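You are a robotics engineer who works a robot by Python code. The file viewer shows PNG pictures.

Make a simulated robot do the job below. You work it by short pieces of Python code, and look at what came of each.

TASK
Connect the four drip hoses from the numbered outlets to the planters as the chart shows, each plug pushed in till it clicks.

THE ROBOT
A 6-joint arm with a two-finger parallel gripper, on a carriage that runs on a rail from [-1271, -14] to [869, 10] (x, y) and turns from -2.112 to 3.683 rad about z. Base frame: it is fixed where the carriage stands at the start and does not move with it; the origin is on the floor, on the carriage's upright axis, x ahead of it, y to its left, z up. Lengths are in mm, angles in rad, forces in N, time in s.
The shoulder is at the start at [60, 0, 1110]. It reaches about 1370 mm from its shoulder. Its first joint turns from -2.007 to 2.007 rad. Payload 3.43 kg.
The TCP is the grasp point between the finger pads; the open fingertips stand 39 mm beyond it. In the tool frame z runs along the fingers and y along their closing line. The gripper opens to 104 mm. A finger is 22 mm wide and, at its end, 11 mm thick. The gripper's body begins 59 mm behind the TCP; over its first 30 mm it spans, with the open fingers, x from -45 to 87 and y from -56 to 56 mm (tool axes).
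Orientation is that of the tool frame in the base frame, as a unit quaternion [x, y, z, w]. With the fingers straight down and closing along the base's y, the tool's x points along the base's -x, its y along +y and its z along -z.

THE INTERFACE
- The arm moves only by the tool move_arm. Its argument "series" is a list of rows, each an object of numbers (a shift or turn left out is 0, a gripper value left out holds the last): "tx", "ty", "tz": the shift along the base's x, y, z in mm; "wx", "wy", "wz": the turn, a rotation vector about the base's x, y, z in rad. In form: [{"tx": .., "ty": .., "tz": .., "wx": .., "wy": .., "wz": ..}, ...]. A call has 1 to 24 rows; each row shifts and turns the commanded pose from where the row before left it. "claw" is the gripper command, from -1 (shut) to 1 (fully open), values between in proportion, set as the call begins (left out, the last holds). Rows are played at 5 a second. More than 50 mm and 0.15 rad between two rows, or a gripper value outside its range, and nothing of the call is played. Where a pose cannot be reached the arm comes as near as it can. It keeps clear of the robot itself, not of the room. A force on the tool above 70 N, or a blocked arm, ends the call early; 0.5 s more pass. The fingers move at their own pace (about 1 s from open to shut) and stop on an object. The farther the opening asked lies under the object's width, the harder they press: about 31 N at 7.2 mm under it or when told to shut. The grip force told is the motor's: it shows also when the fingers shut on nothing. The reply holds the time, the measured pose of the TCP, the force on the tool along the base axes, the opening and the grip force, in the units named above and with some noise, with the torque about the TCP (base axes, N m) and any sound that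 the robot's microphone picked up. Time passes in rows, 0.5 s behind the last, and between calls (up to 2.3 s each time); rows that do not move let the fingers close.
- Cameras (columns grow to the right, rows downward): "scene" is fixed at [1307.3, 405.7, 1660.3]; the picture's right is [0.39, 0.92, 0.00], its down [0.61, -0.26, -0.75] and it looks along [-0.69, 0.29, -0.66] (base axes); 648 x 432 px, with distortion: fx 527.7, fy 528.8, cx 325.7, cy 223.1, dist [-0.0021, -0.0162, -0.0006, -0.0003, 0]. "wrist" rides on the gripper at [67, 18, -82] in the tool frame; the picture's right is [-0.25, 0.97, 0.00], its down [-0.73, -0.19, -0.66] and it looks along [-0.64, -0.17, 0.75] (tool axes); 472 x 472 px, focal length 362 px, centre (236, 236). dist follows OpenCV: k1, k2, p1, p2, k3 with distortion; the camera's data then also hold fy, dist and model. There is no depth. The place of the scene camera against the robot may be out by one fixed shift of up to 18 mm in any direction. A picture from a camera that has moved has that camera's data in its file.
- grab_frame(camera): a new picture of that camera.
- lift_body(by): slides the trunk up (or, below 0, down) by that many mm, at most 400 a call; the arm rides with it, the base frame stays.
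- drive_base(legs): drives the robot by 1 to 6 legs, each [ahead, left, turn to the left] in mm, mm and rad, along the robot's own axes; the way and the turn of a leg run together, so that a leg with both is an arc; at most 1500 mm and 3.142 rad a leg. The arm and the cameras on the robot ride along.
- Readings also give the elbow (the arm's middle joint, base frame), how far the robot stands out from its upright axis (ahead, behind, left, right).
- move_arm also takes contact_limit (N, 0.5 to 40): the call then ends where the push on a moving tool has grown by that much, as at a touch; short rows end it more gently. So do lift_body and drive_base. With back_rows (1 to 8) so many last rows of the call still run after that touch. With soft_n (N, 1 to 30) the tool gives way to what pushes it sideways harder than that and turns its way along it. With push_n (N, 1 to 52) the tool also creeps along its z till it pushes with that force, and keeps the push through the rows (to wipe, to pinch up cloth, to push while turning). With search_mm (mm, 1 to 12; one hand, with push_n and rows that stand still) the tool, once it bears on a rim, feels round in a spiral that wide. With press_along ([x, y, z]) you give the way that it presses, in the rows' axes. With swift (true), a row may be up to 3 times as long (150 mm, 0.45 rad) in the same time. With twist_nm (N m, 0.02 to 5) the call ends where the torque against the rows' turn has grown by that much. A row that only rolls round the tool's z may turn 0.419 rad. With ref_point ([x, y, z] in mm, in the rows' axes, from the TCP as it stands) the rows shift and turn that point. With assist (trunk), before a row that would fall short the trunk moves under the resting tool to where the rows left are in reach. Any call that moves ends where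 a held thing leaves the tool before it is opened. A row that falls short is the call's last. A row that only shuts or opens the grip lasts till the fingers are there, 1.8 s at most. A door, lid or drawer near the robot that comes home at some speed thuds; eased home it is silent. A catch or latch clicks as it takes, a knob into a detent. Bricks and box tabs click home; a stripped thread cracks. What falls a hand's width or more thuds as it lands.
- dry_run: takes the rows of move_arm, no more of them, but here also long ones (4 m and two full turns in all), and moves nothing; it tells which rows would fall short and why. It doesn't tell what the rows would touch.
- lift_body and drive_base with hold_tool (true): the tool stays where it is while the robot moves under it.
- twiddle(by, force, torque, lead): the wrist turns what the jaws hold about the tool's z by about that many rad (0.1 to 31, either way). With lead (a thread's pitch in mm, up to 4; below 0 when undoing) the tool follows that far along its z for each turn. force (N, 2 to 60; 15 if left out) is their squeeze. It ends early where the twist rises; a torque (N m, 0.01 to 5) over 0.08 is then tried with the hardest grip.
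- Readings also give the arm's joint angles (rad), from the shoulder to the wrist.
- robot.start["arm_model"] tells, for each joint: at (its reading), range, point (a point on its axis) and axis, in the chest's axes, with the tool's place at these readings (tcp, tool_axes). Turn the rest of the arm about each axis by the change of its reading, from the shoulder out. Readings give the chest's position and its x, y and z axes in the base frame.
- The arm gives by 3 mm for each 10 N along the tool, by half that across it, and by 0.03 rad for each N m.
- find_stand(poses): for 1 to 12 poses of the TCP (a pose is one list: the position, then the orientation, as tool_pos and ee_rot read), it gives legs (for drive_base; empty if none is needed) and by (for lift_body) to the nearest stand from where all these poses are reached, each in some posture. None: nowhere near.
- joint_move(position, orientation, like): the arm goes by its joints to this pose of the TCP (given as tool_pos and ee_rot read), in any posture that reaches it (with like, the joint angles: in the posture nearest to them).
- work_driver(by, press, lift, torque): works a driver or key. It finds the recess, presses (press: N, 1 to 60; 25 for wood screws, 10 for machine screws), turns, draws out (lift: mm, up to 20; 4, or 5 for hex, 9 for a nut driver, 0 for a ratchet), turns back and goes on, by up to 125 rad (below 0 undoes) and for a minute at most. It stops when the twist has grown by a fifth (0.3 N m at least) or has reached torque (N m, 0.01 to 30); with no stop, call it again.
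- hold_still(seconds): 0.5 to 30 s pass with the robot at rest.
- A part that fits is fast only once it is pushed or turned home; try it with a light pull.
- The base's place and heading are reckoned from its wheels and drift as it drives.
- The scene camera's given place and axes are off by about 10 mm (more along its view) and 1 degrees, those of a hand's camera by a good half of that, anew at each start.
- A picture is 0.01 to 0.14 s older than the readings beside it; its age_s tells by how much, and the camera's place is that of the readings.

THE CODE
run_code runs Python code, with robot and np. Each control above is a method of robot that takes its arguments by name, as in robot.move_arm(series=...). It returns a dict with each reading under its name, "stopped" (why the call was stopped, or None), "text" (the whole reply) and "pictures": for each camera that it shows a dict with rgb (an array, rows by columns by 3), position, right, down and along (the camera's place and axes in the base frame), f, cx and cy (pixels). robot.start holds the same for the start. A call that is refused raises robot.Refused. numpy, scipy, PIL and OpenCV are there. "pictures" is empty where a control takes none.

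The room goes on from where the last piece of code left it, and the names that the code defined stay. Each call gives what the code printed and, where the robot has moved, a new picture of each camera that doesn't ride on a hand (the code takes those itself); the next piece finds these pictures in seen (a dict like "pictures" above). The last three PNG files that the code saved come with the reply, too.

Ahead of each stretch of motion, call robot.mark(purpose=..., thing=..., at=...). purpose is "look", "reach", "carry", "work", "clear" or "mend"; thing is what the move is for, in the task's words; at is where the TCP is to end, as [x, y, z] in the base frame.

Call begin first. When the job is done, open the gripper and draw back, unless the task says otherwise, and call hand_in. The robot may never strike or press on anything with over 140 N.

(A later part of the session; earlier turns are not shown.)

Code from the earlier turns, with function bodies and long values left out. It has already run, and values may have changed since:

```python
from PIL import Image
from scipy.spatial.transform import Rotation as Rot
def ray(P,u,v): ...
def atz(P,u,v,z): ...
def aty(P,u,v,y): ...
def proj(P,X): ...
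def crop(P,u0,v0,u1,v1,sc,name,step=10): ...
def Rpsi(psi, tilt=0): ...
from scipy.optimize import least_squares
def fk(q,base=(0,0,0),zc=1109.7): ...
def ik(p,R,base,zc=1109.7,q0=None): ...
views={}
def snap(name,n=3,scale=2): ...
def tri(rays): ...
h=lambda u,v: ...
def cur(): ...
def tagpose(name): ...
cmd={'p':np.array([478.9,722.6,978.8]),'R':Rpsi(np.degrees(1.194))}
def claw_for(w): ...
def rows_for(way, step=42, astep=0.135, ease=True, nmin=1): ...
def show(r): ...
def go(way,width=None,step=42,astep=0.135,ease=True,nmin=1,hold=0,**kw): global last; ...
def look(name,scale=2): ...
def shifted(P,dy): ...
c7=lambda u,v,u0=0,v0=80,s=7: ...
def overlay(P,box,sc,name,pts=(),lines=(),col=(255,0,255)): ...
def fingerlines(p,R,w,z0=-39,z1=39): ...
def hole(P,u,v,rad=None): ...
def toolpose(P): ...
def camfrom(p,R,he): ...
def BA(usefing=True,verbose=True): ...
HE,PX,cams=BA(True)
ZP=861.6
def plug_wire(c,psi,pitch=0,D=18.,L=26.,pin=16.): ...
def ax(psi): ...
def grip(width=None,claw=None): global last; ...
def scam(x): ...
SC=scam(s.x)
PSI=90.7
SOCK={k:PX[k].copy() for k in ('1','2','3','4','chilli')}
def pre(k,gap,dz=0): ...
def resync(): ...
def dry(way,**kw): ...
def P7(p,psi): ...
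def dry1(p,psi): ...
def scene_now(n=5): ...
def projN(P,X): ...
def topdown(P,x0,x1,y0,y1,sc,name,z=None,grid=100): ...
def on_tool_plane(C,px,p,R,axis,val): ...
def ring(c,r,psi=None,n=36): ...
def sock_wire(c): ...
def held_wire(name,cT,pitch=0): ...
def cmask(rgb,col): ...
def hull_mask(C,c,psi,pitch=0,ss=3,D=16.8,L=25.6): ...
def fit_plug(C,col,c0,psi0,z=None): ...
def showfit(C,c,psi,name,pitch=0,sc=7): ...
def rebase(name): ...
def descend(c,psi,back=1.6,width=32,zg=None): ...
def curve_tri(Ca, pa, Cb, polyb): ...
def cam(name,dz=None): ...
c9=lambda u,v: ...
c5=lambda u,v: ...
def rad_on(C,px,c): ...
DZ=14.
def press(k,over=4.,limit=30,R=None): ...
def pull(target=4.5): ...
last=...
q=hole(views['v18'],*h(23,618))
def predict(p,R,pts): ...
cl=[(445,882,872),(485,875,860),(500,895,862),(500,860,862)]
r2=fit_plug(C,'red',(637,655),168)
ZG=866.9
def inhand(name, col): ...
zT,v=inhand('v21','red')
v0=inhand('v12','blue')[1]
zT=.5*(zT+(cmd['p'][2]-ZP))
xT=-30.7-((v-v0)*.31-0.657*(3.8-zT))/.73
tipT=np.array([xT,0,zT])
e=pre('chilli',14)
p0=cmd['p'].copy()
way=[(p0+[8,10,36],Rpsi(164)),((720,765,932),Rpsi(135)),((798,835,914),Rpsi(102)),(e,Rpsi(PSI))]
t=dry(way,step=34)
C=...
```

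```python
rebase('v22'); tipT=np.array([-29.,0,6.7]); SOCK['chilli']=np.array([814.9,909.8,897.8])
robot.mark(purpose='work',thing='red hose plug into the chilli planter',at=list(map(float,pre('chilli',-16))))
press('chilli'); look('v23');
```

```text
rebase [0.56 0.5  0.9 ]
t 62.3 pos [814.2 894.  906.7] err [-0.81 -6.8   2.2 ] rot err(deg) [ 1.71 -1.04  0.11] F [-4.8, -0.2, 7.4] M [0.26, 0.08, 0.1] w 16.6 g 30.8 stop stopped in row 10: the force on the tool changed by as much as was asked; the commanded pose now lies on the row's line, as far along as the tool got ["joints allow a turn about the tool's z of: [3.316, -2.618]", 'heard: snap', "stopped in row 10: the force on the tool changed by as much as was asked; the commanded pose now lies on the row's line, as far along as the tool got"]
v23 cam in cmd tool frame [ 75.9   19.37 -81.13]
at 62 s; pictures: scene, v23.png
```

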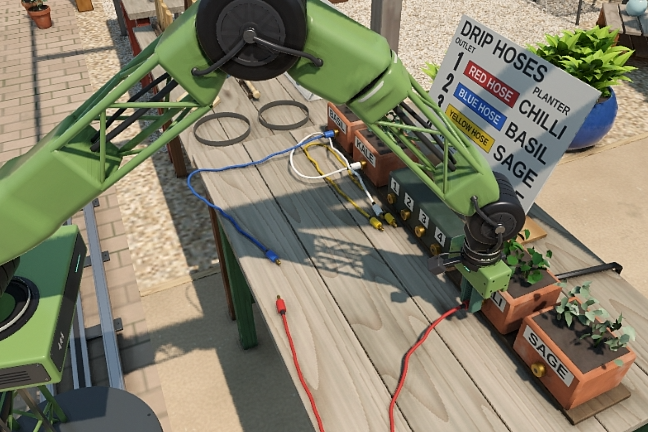

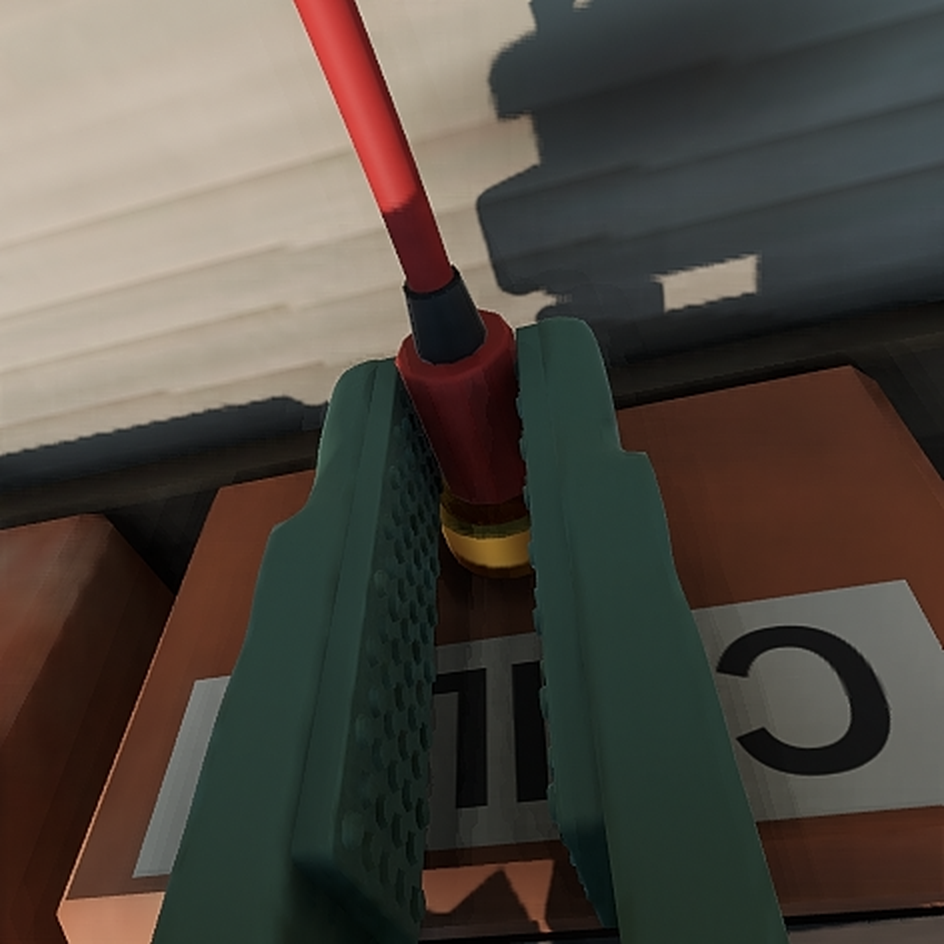

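```python
cmd['p']=np.array([cmd['p'][0],894.0,cmd['p'][2]])
robot.mark(purpose='work',thing='red hose plug in the chilli planter, light pull',at=[814.5,892.3,905.5])
go([(cmd['p']+[-.6,-1.7,1.2],cmd['R'])],ease=False,hold=3); look('v24')
C19=cam('v19'); t3=lambda u,v:(u/3-.5,v/3-.5)
Sn=scene_now(8)
crop(Sn,355,190,405,240,20,'a.png'); crop(views['v19'],180,205,320,300,8,'b.png')
```

```text
t 63.3 pos [813.7 889.9 907.5] err [-0.71 -2.4   1.8 ] rot err(deg) [ 0.73 -0.4  -0.13] F [-3.3, -7.3, 7.0] M [0.46, -0.84, 0.22] w 16.6 g 31.0 stop None ['mean force: [0.27, 2.15, 0.19]', "joints allow a turn about the tool's z of: [3.316, -2.618]"]
v24 cam in cmd tool frame [ 69.84  18.86 -81.87]
at 63 s; pictures: scene, v24.png, a.png, b.png
```

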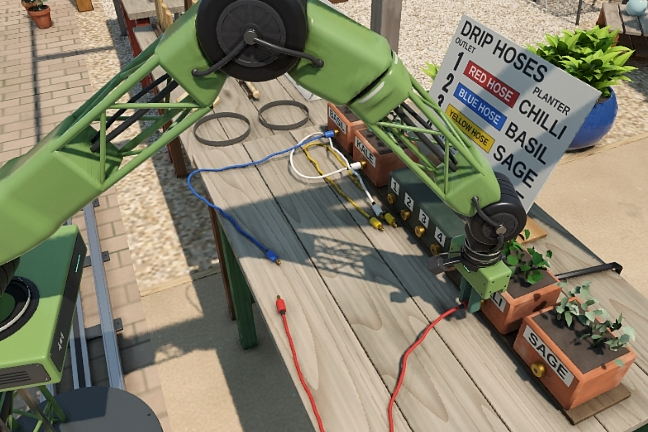

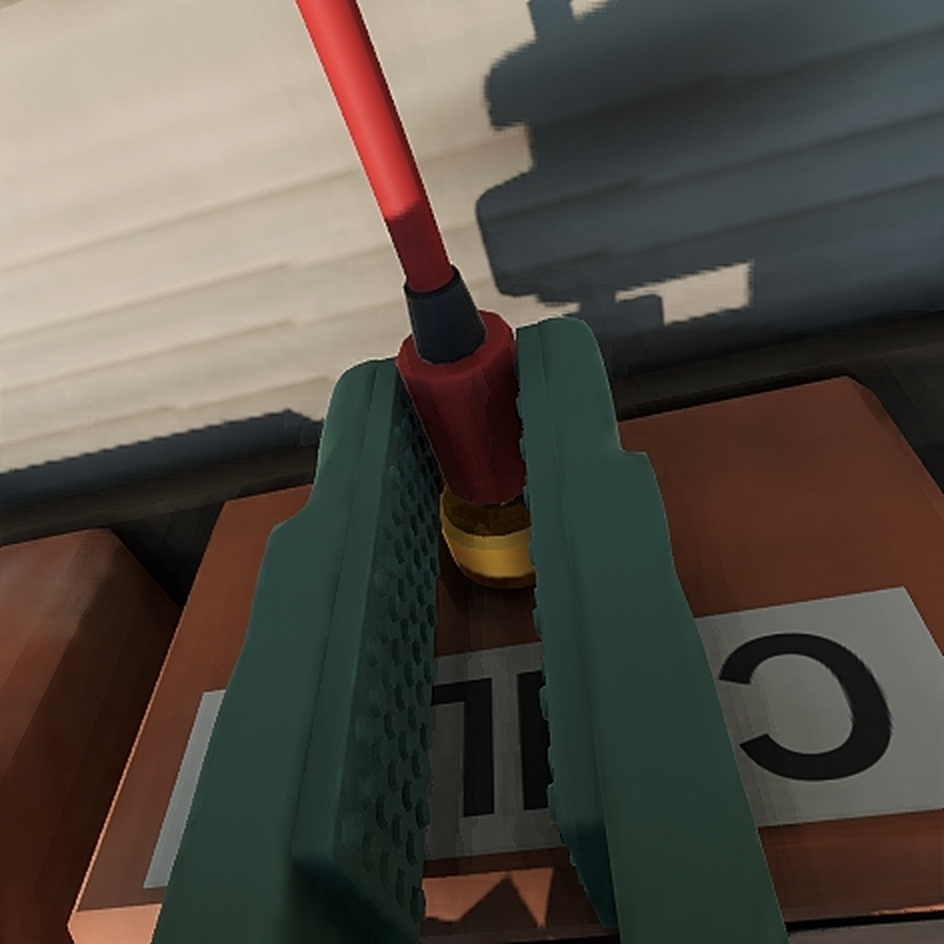

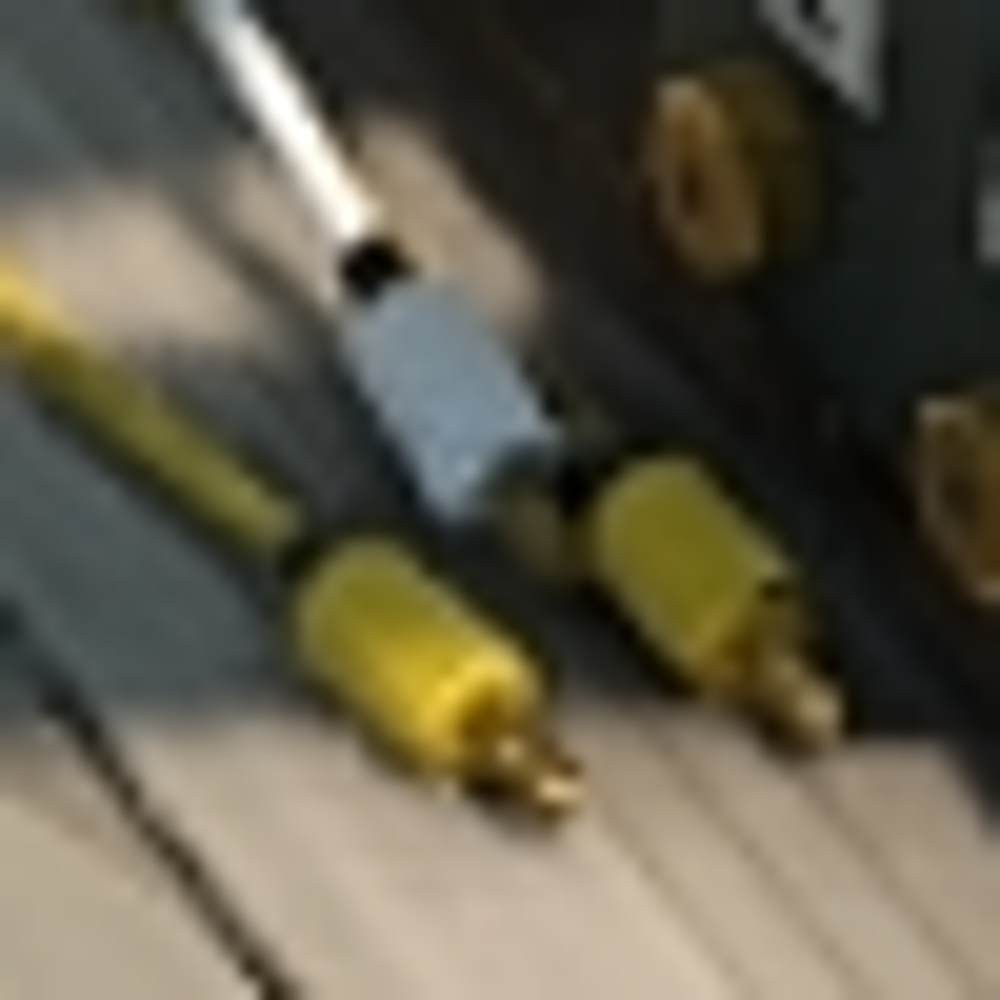

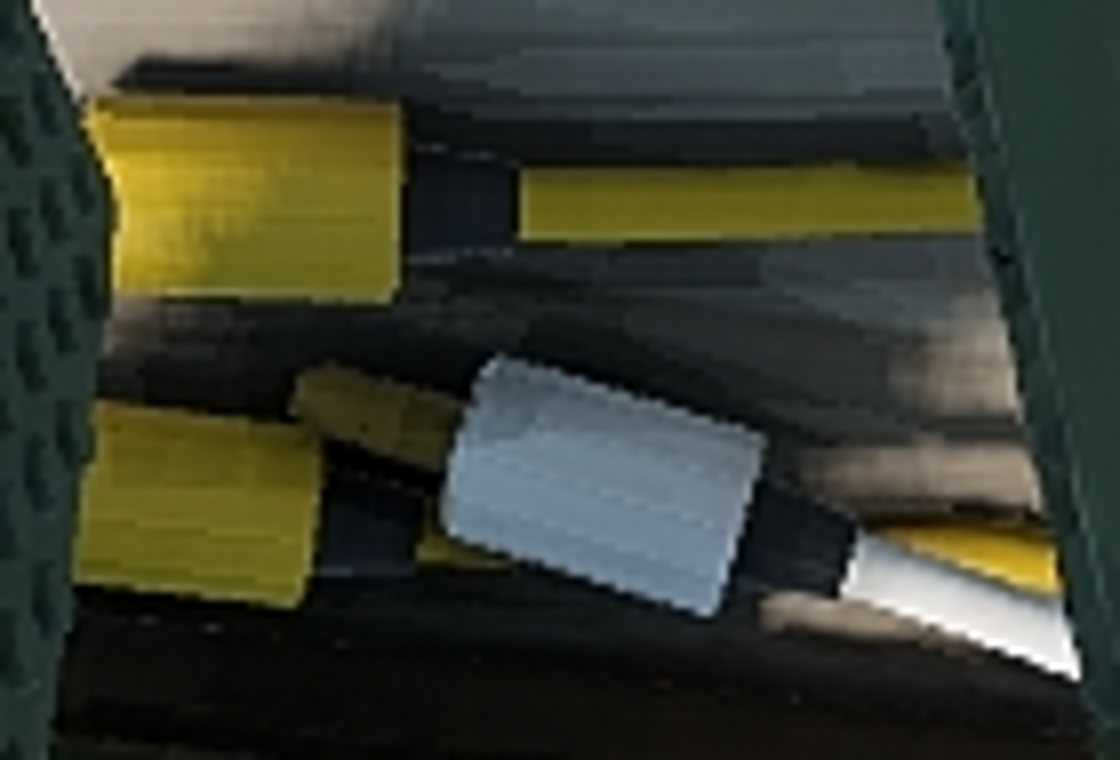

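```python
cmd['p']=np.array([813.8,889.3,907.3])
robot.mark(purpose='mend',thing='red hose plug into the chilli planter',at=[813.7,895.5,907.3])
go([(cmd['p']+10.5*ax(PSI),cmd['R'])],step=2.2,ease=False,hold=3); look('v25');
```

```text
t 65.0 pos [814.2 896.9 907.9] err [ 0.53 -2.9   0.6 ] rot err(deg) [ 2.69 -2.01  0.27] F [11.3, 1.4, -16.7] M [0.0, -0.38, -0.3] w 17.4 g 31.3 stop None ['mean force: [-2.67, -19.03, 0.12]', "joints allow a turn about the tool's z of: [3.316, -2.618]"]
v25 cam in cmd tool frame [ 72.92  20.4  -79.37]
at 65 s; pictures: scene, v25.png
```

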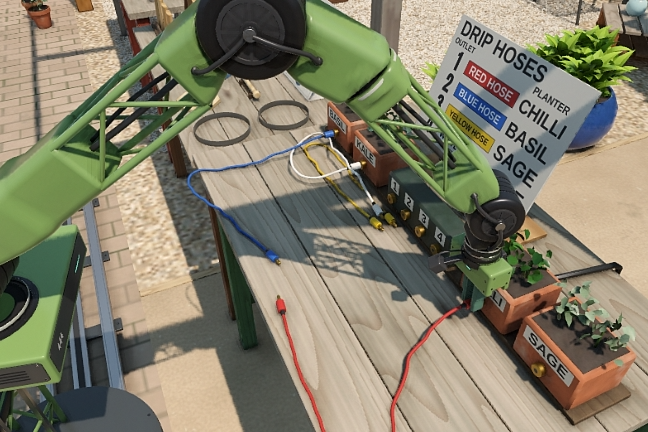

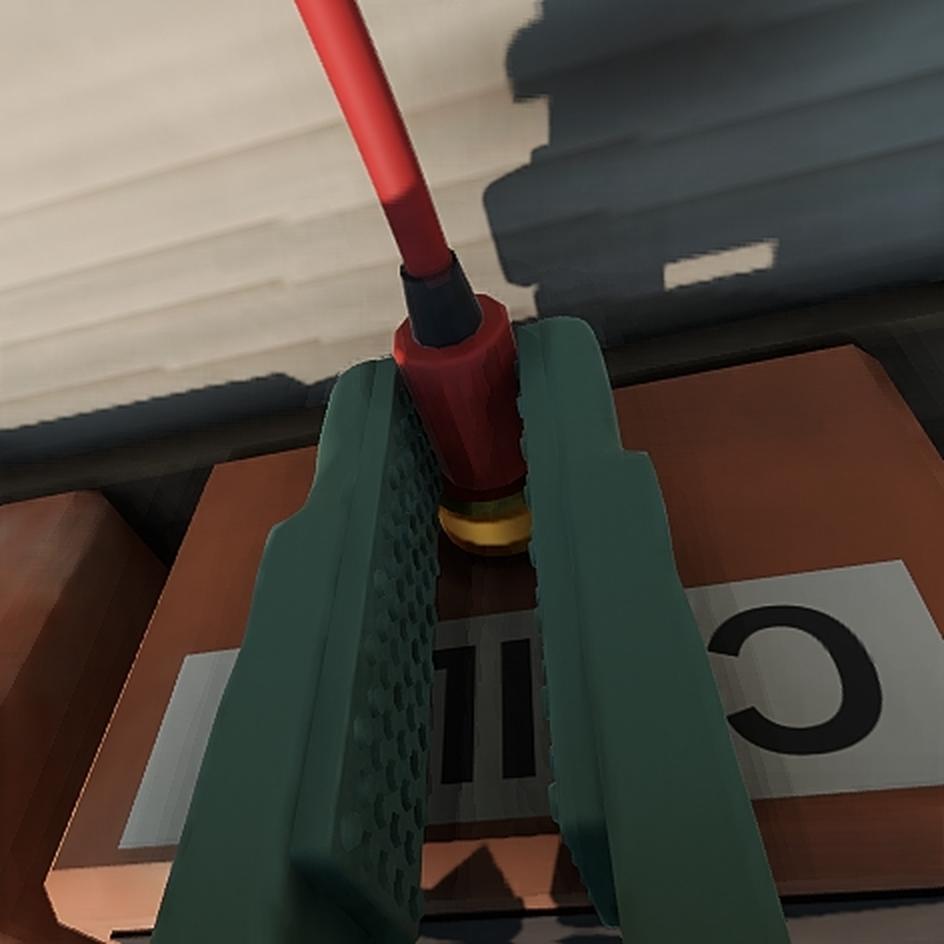

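```python
robot.mark(purpose='mend',thing='red hose plug in the chilli planter, grip anew',at=[814.5,896,903])
grip(width=30); look('v26')
C=cam('v26'); overlay(C,(180,130,310,330),6,'a.png',lines=plug_wire(SOCK['chilli']-13*ax(PSI),PSI,D=17)+sock_wire(SOCK['chilli']))
Sn=scene_now(8); crop(Sn,430,230,530,330,10,'b.png')
```

```text
t 65.7 pos [809.6 898.9 907.5] err [-4.07 -0.9   0.2 ] rot err(deg) [ 1.95 -0.96  0.19] F [-12.3, -16.2, 6.7] M [1.63, -1.0, 0.23] w 30.2 g 0.1 stop None ['mean force: [-8.05, -15.32, 6.26]', "joints allow a turn about the tool's z of: [3.316, -2.618]"]
v26 cam in cmd tool frame [ 71.34  21.34 -80.5 ]
at 66 s; pictures: scene, v26.png, a.png, b.png
```

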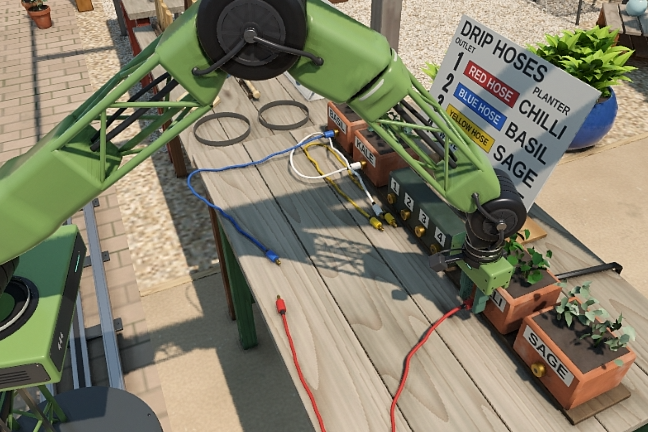

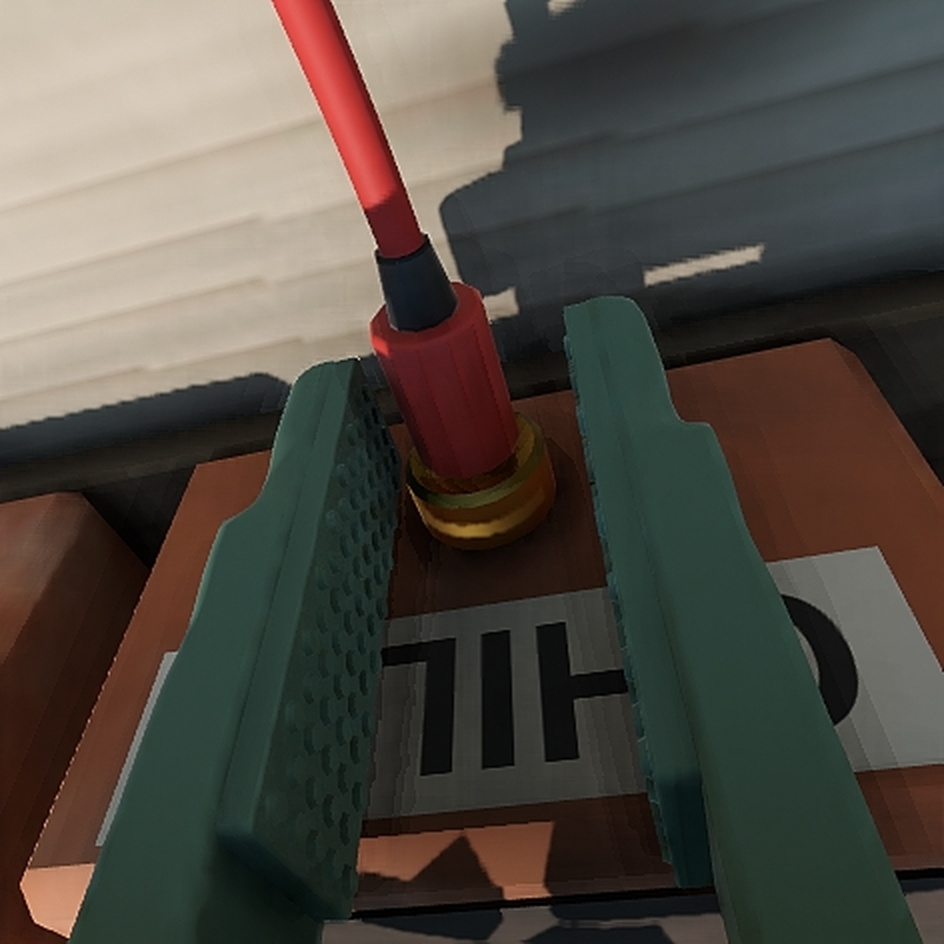

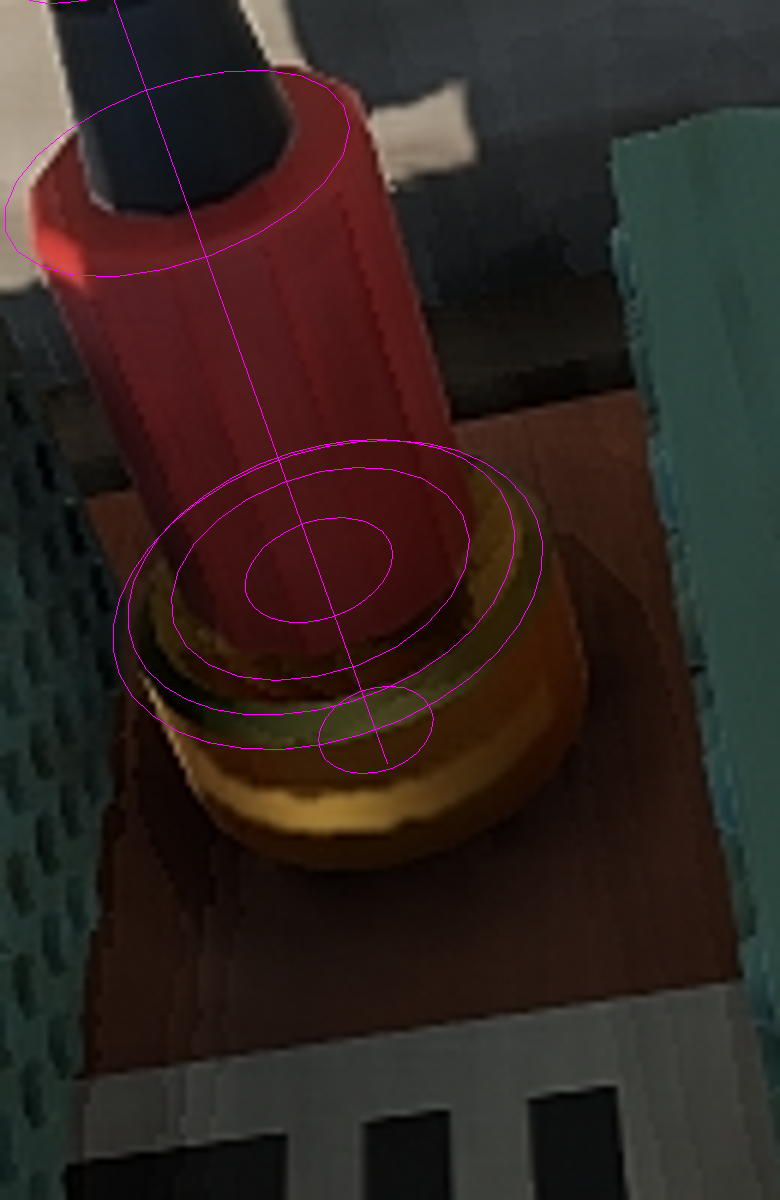

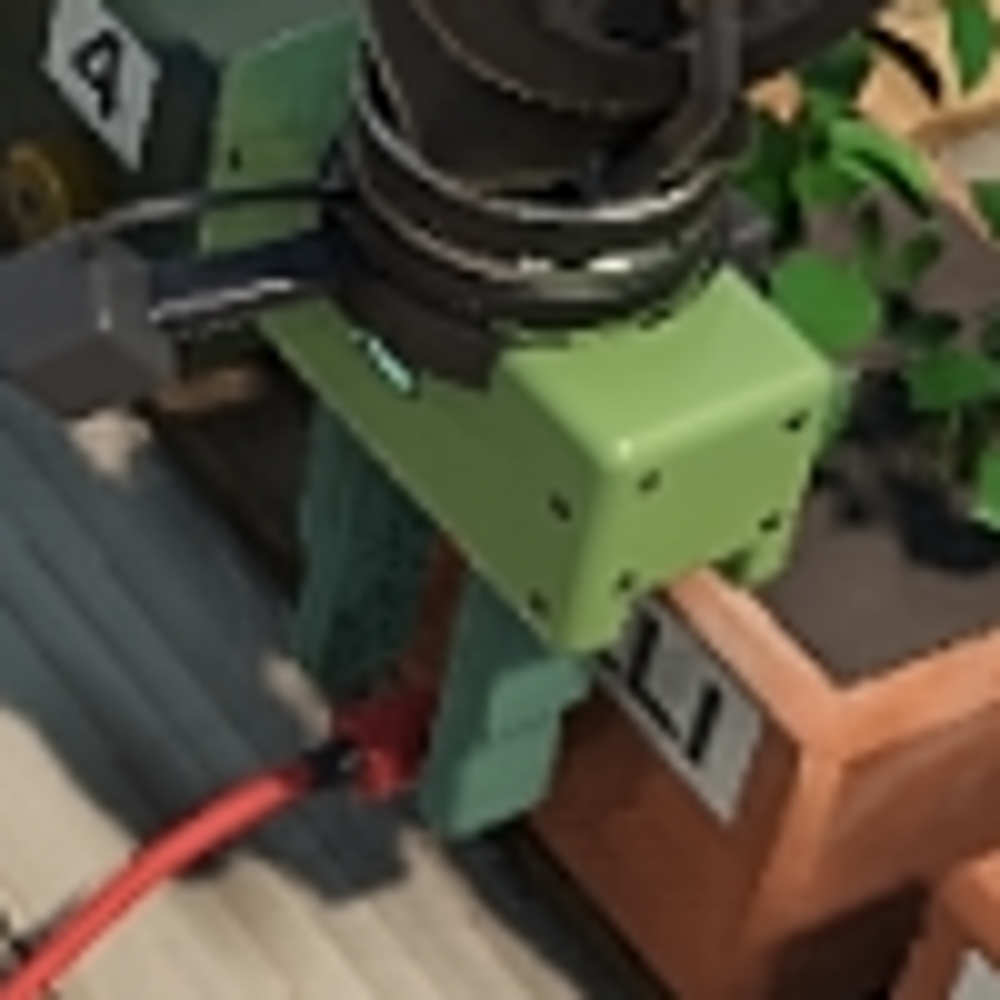

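```python
def tcp_for(X,R,t=(0,0,0)):
    return np.array(X,float)-R.apply(np.array(t,float)+[0,0,DZ])-[0,0,DZ]
def tool_pt(p,R,t): return p+R.apply(np.array(t,float)+[0,0,DZ])+[0,0,DZ]
Rt=Rpsi(PSI,14); cpl=SOCK['chilli']-13*ax(PSI)
e=tcp_for(cpl-2.5*ax(PSI),Rt,(0,0,2.5)); print(e,cmd['p'])
robot.mark(purpose='mend',thing='red hose plug in the chilli planter, grip anew',at=list(map(float,e)))
go([(e,Rt)],astep=.09,hold=2); look('v27')
C=cam('v27'); overlay(C,(180,130,310,330),6,'a.png',lines=plug_wire(cpl,PSI,D=17)+sock_wire(SOCK['chilli']))
```

```text
[815.14 890.31 899.81] [813.67 899.8  907.3 ]
t 67.0 pos [814.7 890.  899.4] err [-0.44 -0.31 -0.41] rot err(deg) [ 0.13  0.08 -0.04] F [0.9, -0.3, -0.9] M [-0.01, -0.01, 0.0] w 30.2 g 0.1 stop None ['mean force: [0.28, -0.29, 0.05]', "joints allow a turn about the tool's z of: [3.665, -2.269]"]
v27 cam in cmd tool frame [ 65.54  17.96 -82.29]
at 67 s; pictures: scene, v27.png, a.png
```

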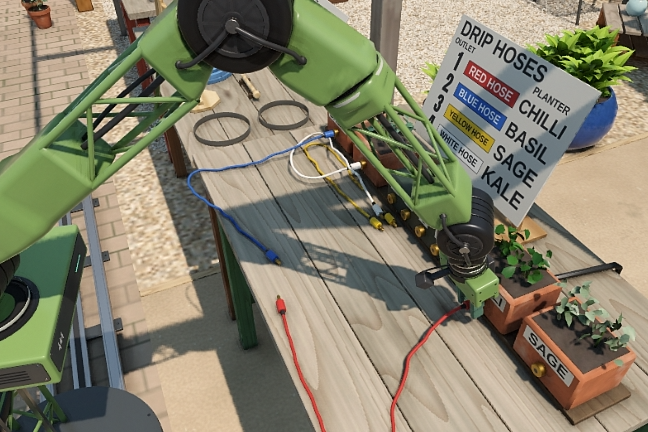

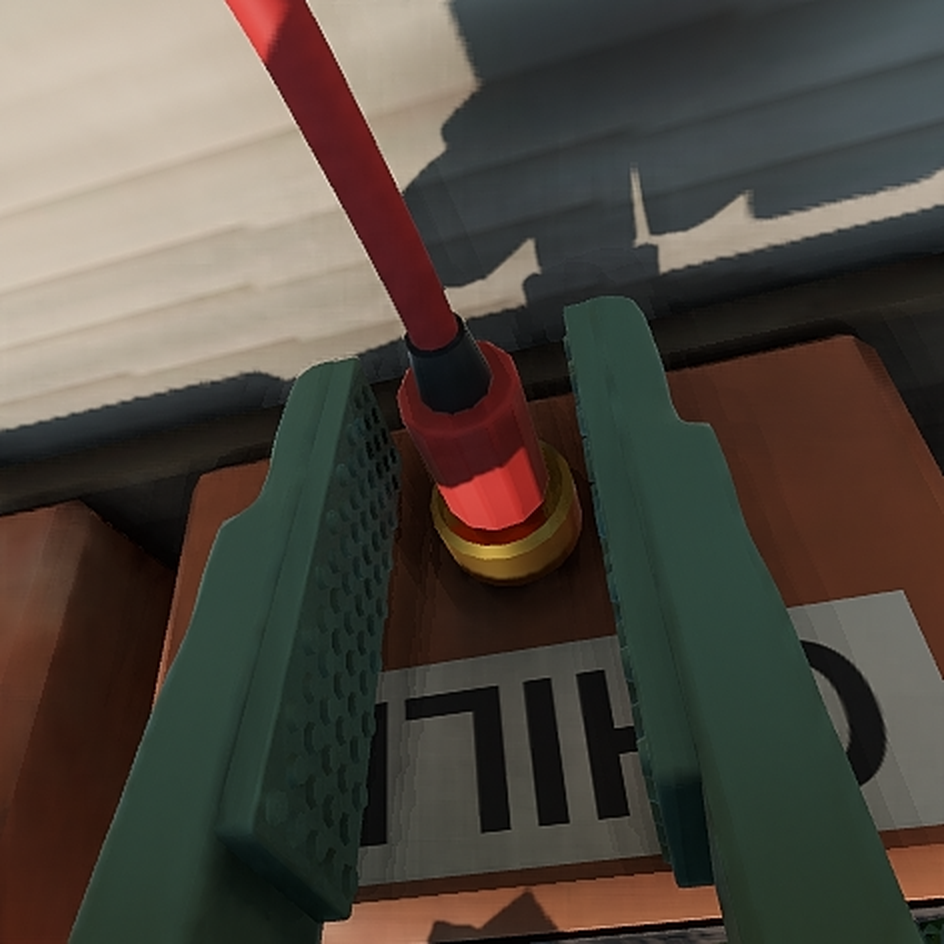

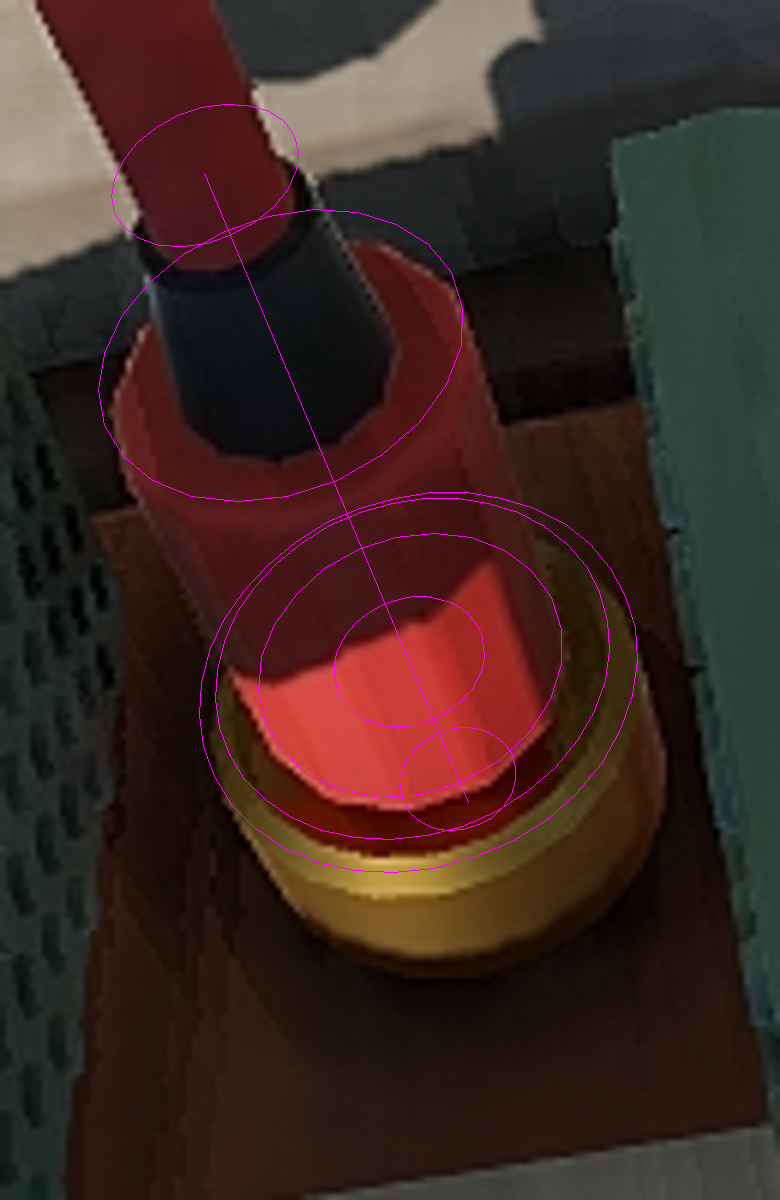

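```python
robot.mark(purpose='work',thing='red hose plug in the chilli planter, light pull',at=[815,888,899.8])
grip(claw=-1); look('v28')
go([(cmd['p']-2.0*ax(PSI),cmd['R'])],ease=False,hold=3); look('v29')
a=crop(views['v28'],190,140,300,310,6,'a.png'); b=crop(views['v29'],190,140,300,310,6,'a.png')
im=Image.new('RGB',(1320,1020)); im.paste(a,(0,0)); im.paste(b,(660,0)); im.save('a.png')
```

```text
t 67.8 pos [814.8 890.2 899.1] err [-0.34 -0.11 -0.71] rot err(deg) [ 0.13  0.08 -0.04] F [0.4, -0.3, -0.9] M [0.01, 0.02, 0.0] w 16.9 g 30.9 stop None ['mean force: [0.14, 0.03, -0.22]', "joints allow a turn about the tool's z of: [3.665, -2.269]"]
v28 cam in cmd tool frame [ 65.42  17.86 -81.95]
t 68.7 pos [814.9 890.1 899.1] err [-0.26  1.79 -0.71] rot err(deg) [0.22 0.15 0.05] F [-0.7, 4.4, 0.1] M [0.04, 0.03, 0.01] w 16.9 g 31.3 stop None ['mean force: [-0.67, 4.39, -0.13]', "joints allow a turn about the tool's z of: [3.665, -2.269]"]
v29 cam in cmd tool frame [ 65.46  18.18 -80.11]
at 69 s; pictures: scene, v28.png, v29.png, a.png
```

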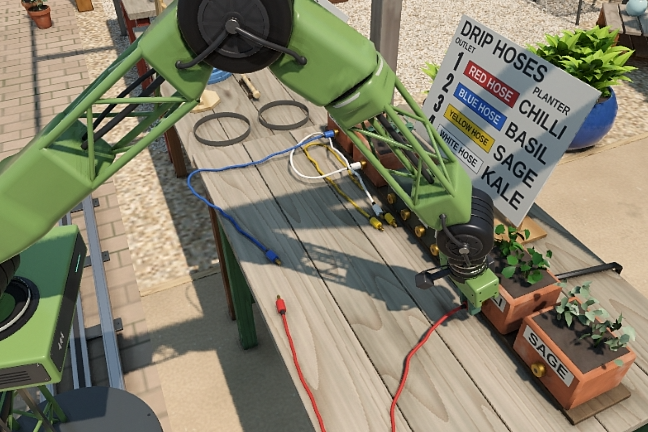

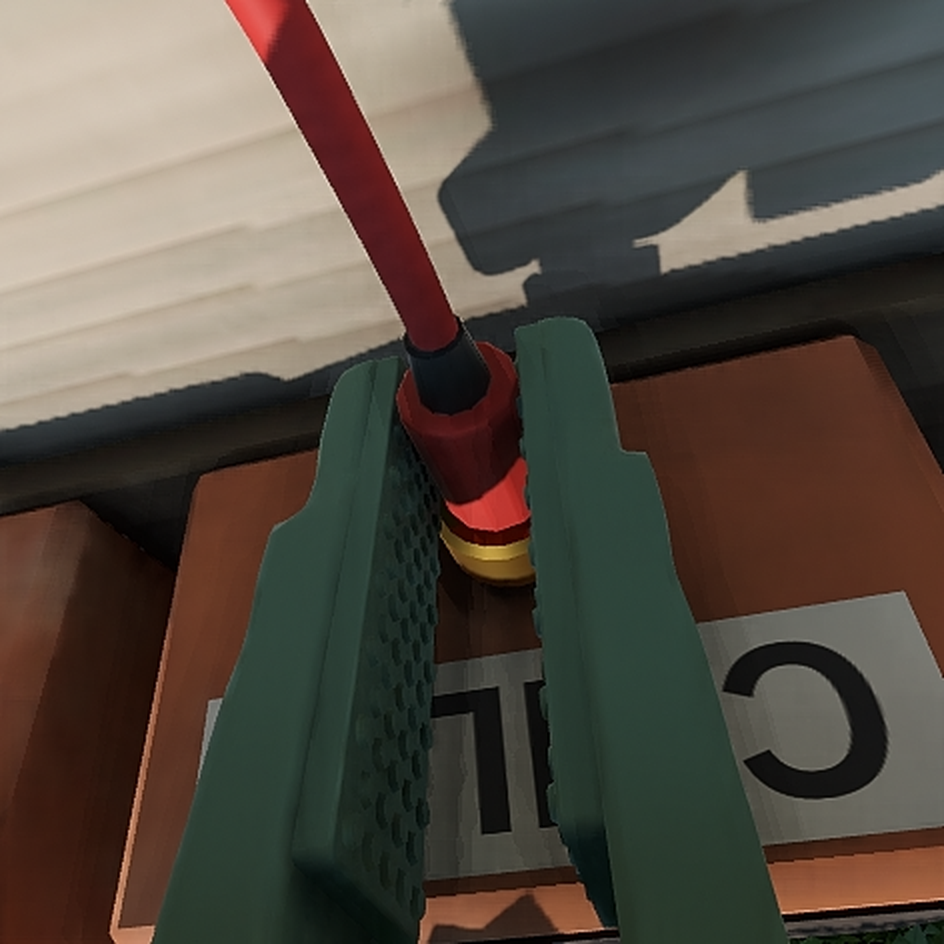

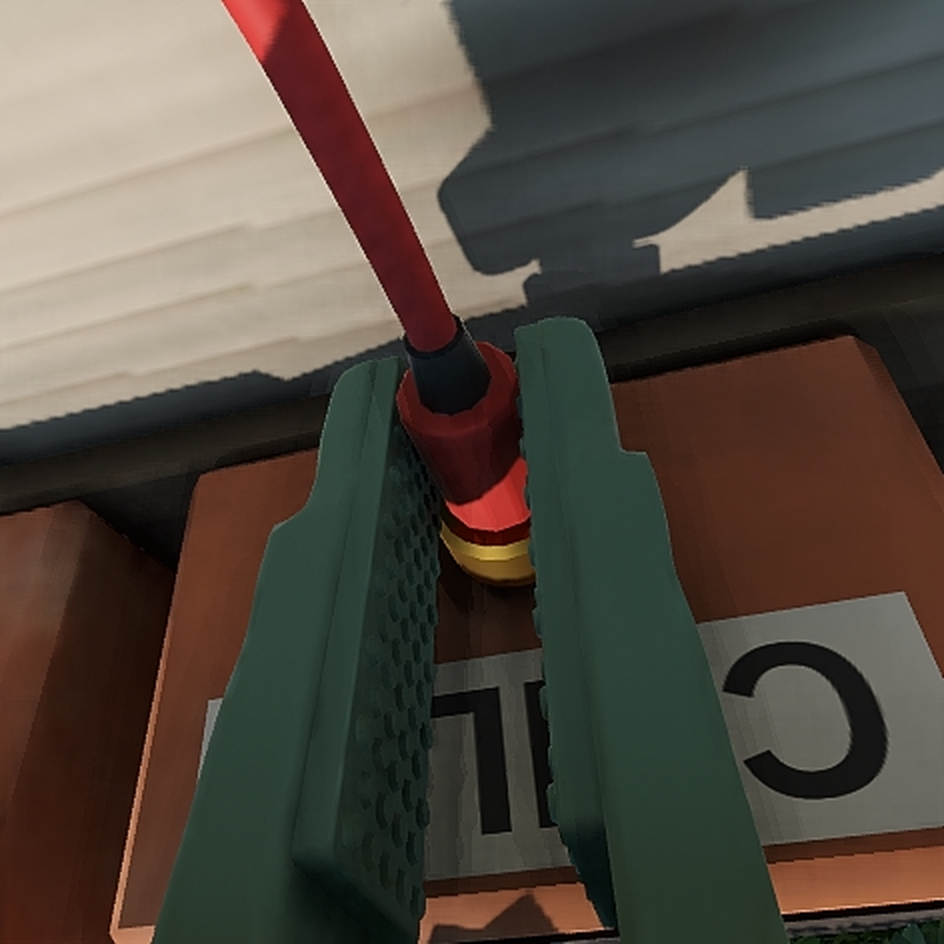

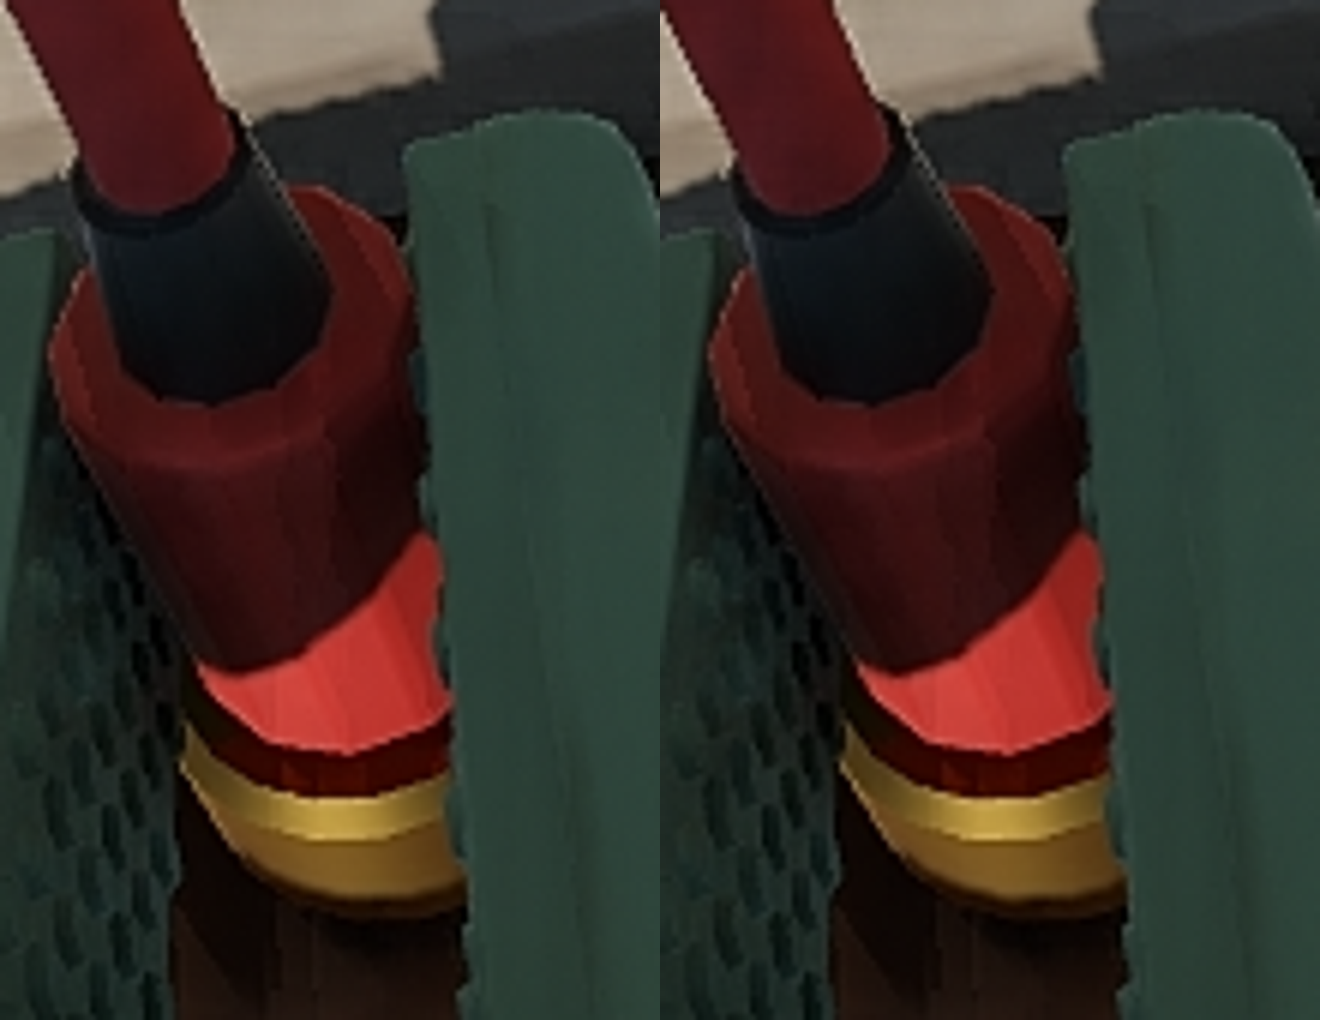

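```python
c8=lambda u,v:(180+u/8-.5,205+v/8-.5); s20=lambda u,v:(355+u/20-.5,190+v/20-.5)
C18=cam('v18'); C19=cam('v19')
tipw=tri([ray(C19,*c8(292,385)),ray(SC,*s20(560,562))]); print('tip',tipw)
col=tri([ray(C19,*c8(850,562)),ray(SC,*s20(362,245)),ray(C18,*h(398,425))]); print('collar end',col)
col2=tri([ray(C19,*c8(850,562)),ray(C18,*h(398,425))]); print('collar end',col2)
def resid(x):
    c=x[:3]; a=np.array([np.cos(x[3])*np.cos(x[4]),np.sin(x[3])*np.cos(x[4]),np.sin(x[4])])
    r=[proj(C19,c+29*a)-c8(292,385),proj(C19,c+13*a)-c8(466,443),proj(C19,c-13*a)-c8(742,527),proj(C19,c-23*a)-c8(850,562),
       proj(C18,c-23*a)-h(398,425),(proj(SC,c+13*a)-s20(512,480))*2,(proj(SC,c-23*a)-s20(362,245))*2,(proj(SC,c+28*a)-s20(555,555))]
    return np.concatenate(r)
s=least_squares(resid,[460,880,866,-.2,-.2]); print(s.x[:3],np.degrees(s.x[3:]),s.fun)
W2=s.x
for nm,(a,b) in {'y1':((402,200),(100,198)),'y2':((312,520),(80,492))}.items():
    A,B=atz(C19,*c8(*a),ZP),atz(C19,*c8(*b),ZP); d=B-A; d/=np.linalg.norm(d); print(nm,'centre',A+13*d,np.degrees(np.arctan2(d[1],d[0])))
print('y1 hose',[atz(C19,*c8(*p),z) for p,z in [((520,205),861),((750,200),860),((975,203),858)]])
print('y2 hose',[atz(C19,*c8(*p),z) for p,z in [((425,535),861),((1000,555),858)]])
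print('tips',atz(C18,*h(152,426),ZP),atz(C18,*h(199,490),ZP))
overlay(C19,(180,205,320,300),8,'a.png',lines=plug_wire(W2[:3],np.degrees(W2[3]),np.degrees(W2[4]),D=17))
print('block left end',aty(C19,*t3(828,950),919),aty(C19,*t3(850,1215),919),'kale right',aty(C18,*h(570,470),916),aty(C18,*h(580,640),916))
print('board edge',atz(C19,*t3(700,868),853),aty(C19,*t3(700,905),917))
# finger thickness
Ct=camfrom(np.zeros(3),Rot.identity(),HE)
for p in [(583,301),(655,295),(690,400),(737,418),(775,520),(860,690),(944,870)]:
    o,d=ray(Ct,*h(*p)); print(p,o+d*(10.4-o[0])/d[0]-[0,17.9,0])
```

```text
tip (array([492.7 , 880.71, 860.67]), [0.6, 0.6])
collar end (array([443.1 , 879.46, 873.  ]), [0.5, 0.4, 0.2])
collar end (array([442.98, 878.81, 873.95]), [0.0, 0.0])
[464.71 881.11 866.23] [  4.72 -18.  ] [ 0.32  0.28 -0.57 -0.43 -0.35 -0.05 -0.21 -0.15  0.42 -0.02 -0.54 -0.65 -0.27 -0.64  0.7   0.91]
y1 centre [500.41 858.5  861.6 ] 10.934720652906103
y2 centre [501.28 896.03 861.6 ] 1.3996872948615147
y1 hose [array([477.7, 855.1, 861. ]), array([458.52, 851.52, 860.  ]), array([438.88, 849.62, 858.  ])]
y2 hose [array([477.5 , 896.26, 861.  ]), array([422.33, 891.3 , 858.  ])]
tips [531.24 863.06 861.6 ] [531.21 895.33 861.6 ]
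block left end [439.51 919.   879.72] [441.07 919.   946.65] kale right [391.62 916.   872.67] [396.54 916.   944.41]
board edge [471.49 924.87 853.  ] [473.13 917.   872.11]
(583, 301) [10.4   0.78 12.47]
(655, 295) [10.4  10.45  9.42]
(690, 400) [ 10.4    9.66 -15.22]
(737, 418) [ 10.4   13.53 -19.95]
(775, 520) [ 10.4   12.78 -35.17]
(860, 690) [ 10.4   13.35 -52.79]
(944, 870) [ 10.4   13.42 -65.  ]
at 69 s; pictures: a.png
```

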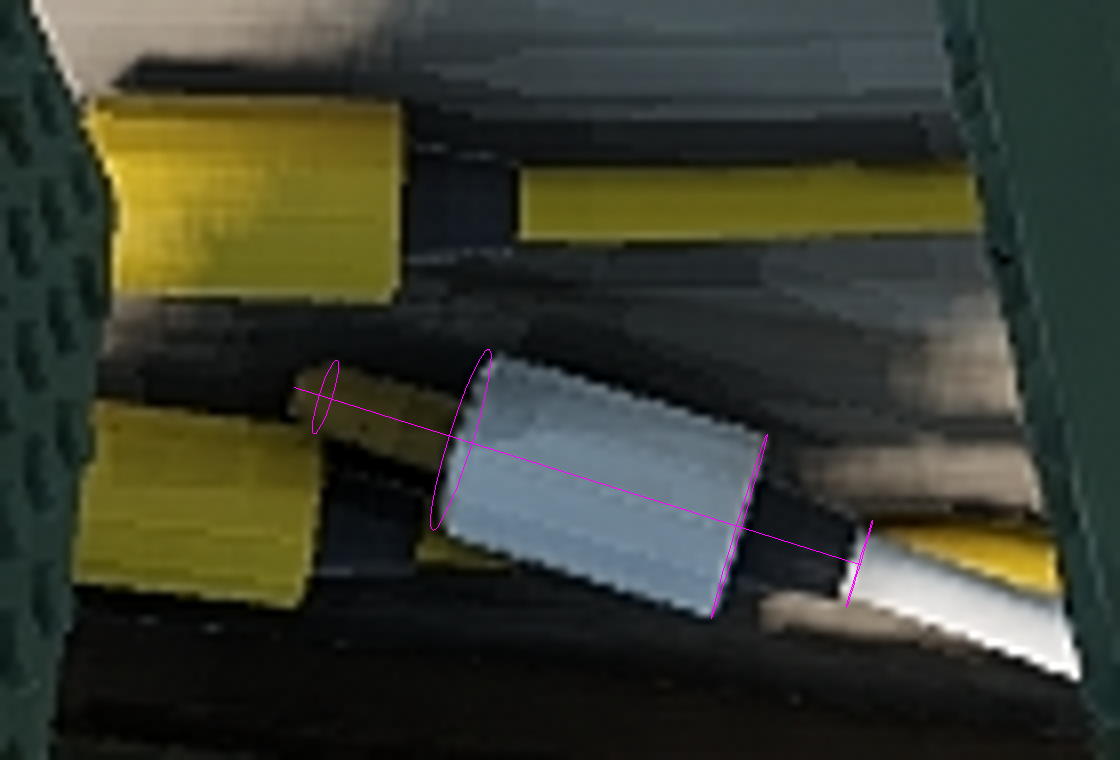

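```python
def boxpts(lo,hi,st=2.5):
    g=[np.linspace(a,b,max(2,int((b-a)/st)+1)) for a,b in zip(lo,hi)]; G=np.stack(np.meshgrid(*g,indexing='ij'),-1)
    m=np.zeros(G.shape[:3],bool); m[0]=m[-1]=True; m[:,0]=m[:,-1]=True; m[:,:,0]=m[:,:,-1]=True
    return G[m]
def tipz(w): return 12.3+0.188*(w-35.8)
def gparts(w):
    z=tipz(w); P={}
    for s,n in ((1,'fingerL'),(-1,'fingerR')):
        A=np.r_[boxpts((-11,w/2,z-28),(11,w/2+11,z),1.5),boxpts((-11,w/2,-70),(11,w/2+15,z-28))]; A[:,1]*=s; P[n]=A
    P['body']=boxpts((-23.5,-56,-120),(23.5,56,-70),3); P['box']=boxpts((-45,-17,-108),(-23,17,-70),3)
    P['flange']=boxpts((-38,-38,-170),(38,38,-100),5); P['camera']=boxpts((44,-3,-104),(87,36,-62),3)
    return P
def sd_box(X,lo,hi):
    d=np.maximum(np.array(lo)-X,X-np.array(hi)); return np.linalg.norm(np.maximum(d,0),axis=1)+np.minimum(d.max(1),0)
def sd_cyl(X,a,b,r):
    a,b=np.array(a,float),np.array(b,float); L=np.linalg.norm(b-a); u=(b-a)/L; t=(X-a)@u; rr=np.linalg.norm(X-a-t[:,None]*u,axis=1)
    d=np.c_[rr-r,np.maximum(-t,t-L)]; return np.linalg.norm(np.maximum(d,0),axis=1)+np.minimum(d.max(1),0)
FIX={'table':lambda X:X[:,2]-853.2,'block':lambda X:sd_box(X,(440,917.2,853),(692,975,954.5)),
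     'kale':lambda X:sd_box(X,(252,915,853),(397,1020,1060)),'chilli':lambda X:sd_box(X,(742,921,853),(888,1020,963)),'sage':lambda X:sd_box(X,(905,923,853),(1052,1020,963))}
for k in '1234': FIX['ring'+k]=(lambda X,k=k:sd_cyl(X,SOCK[k],SOCK[k]+[0,13,0],11.5))
def clear(p,R,w,extra={},thr=6):
    out={}
    for n,P in gparts(w).items():
        X=p+R.apply(P+[0,0,DZ])+[0,0,DZ]
        for k,f in {**FIX,**extra}.items():
            d=f(X).min()
            if d<thr: out[n+'-'+k]=round(float(d),1)
    return out
def plug_sd(c,psi): return lambda X:sd_cyl(X,np.array(c)-13*ax(psi),np.array(c)+13*ax(psi),8.5)
EX={'y1':plug_sd((500.4,858.5,ZP),11),'y2':plug_sd((501.3,896,ZP),1),'y1hose':lambda X:sd_cyl(X,(488,856.5,861.3),(440,849.6,858),3.6),'y2hose':lambda X:sd_cyl(X,(488,896,861.3),(422,891.3,858),3.6)}
def Rgrasp(psi,plug_pitch,roll,rel):
    # aligned with the plug (pitch>0: nose up), rolled about its axis (roll>0: top leans to the right of the heading), then leant back by rel
    return Rpsi(psi,plug_pitch)*Rot.from_rotvec([-np.radians(roll),0,0])*Rot.from_rotvec([0,-np.radians(rel),0])
print(Rgrasp(0,0,0,14).approx_equal(Rpsi(0,14)),Rgrasp(0,0,18,0).apply([0,0,-1]))
for roll in (14,16,18,20):
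  for rel in (14,18):
    R=Rgrasp(4.0,-17,roll,rel); p=tcp_for(W2[:3],R,(-1.5,0,5.2)); print(roll,rel,p,clear(p,R,25,EX))
```

```text
True [ 0.   -0.31  0.95]
14 14 [464.37 876.65 870.96] {'fingerL-ring1': 2.4, 'fingerL-y2hose': -0.5, 'fingerR-table': 2.1, 'fingerR-y1hose': 0.1, 'body-block': -1.3}
14 18 [463.03 876.67 870.9 ] {'fingerL-ring1': 2.5, 'fingerL-y2hose': 0.1, 'fingerR-table': 2.6, 'fingerR-y1hose': 0.1, 'body-block': -1.1}
16 14 [464.36 876.04 870.81] {'fingerL-ring1': 3.4, 'fingerL-y2hose': -0.1, 'fingerR-table': 1.4, 'fingerR-y1hose': 0.0, 'body-block': 1.9}
16 18 [463.02 876.07 870.74] {'fingerL-ring1': 3.5, 'fingerL-y2hose': 0.5, 'fingerR-table': 1.9, 'fingerR-y1hose': -0.0, 'body-block': 1.5}
18 14 [464.35 875.42 870.63] {'fingerL-ring1': 4.5, 'fingerL-y2hose': 0.3, 'fingerR-table': 0.6, 'fingerR-y1hose': -0.2, 'body-block': 4.9}
18 18 [463.01 875.48 870.57] {'fingerL-ring1': 4.5, 'fingerL-y2hose': 0.9, 'fingerR-table': 1.2, 'fingerR-y1hose': -0.1, 'body-block': 4.2}
20 14 [464.33 874.82 870.43] {'fingerL-ring1': 5.5, 'fingerL-y2hose': 0.7, 'fingerR-table': -0.1, 'fingerR-y1hose': -0.3}
20 18 [462.99 874.89 870.38] {'fingerL-ring1': 5.5, 'fingerL-y2hose': 1.4, 'fingerR-table': 0.6, 'fingerR-y1hose': -0.3}
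at 69 s; pictures: none, as the robot has not moved
```

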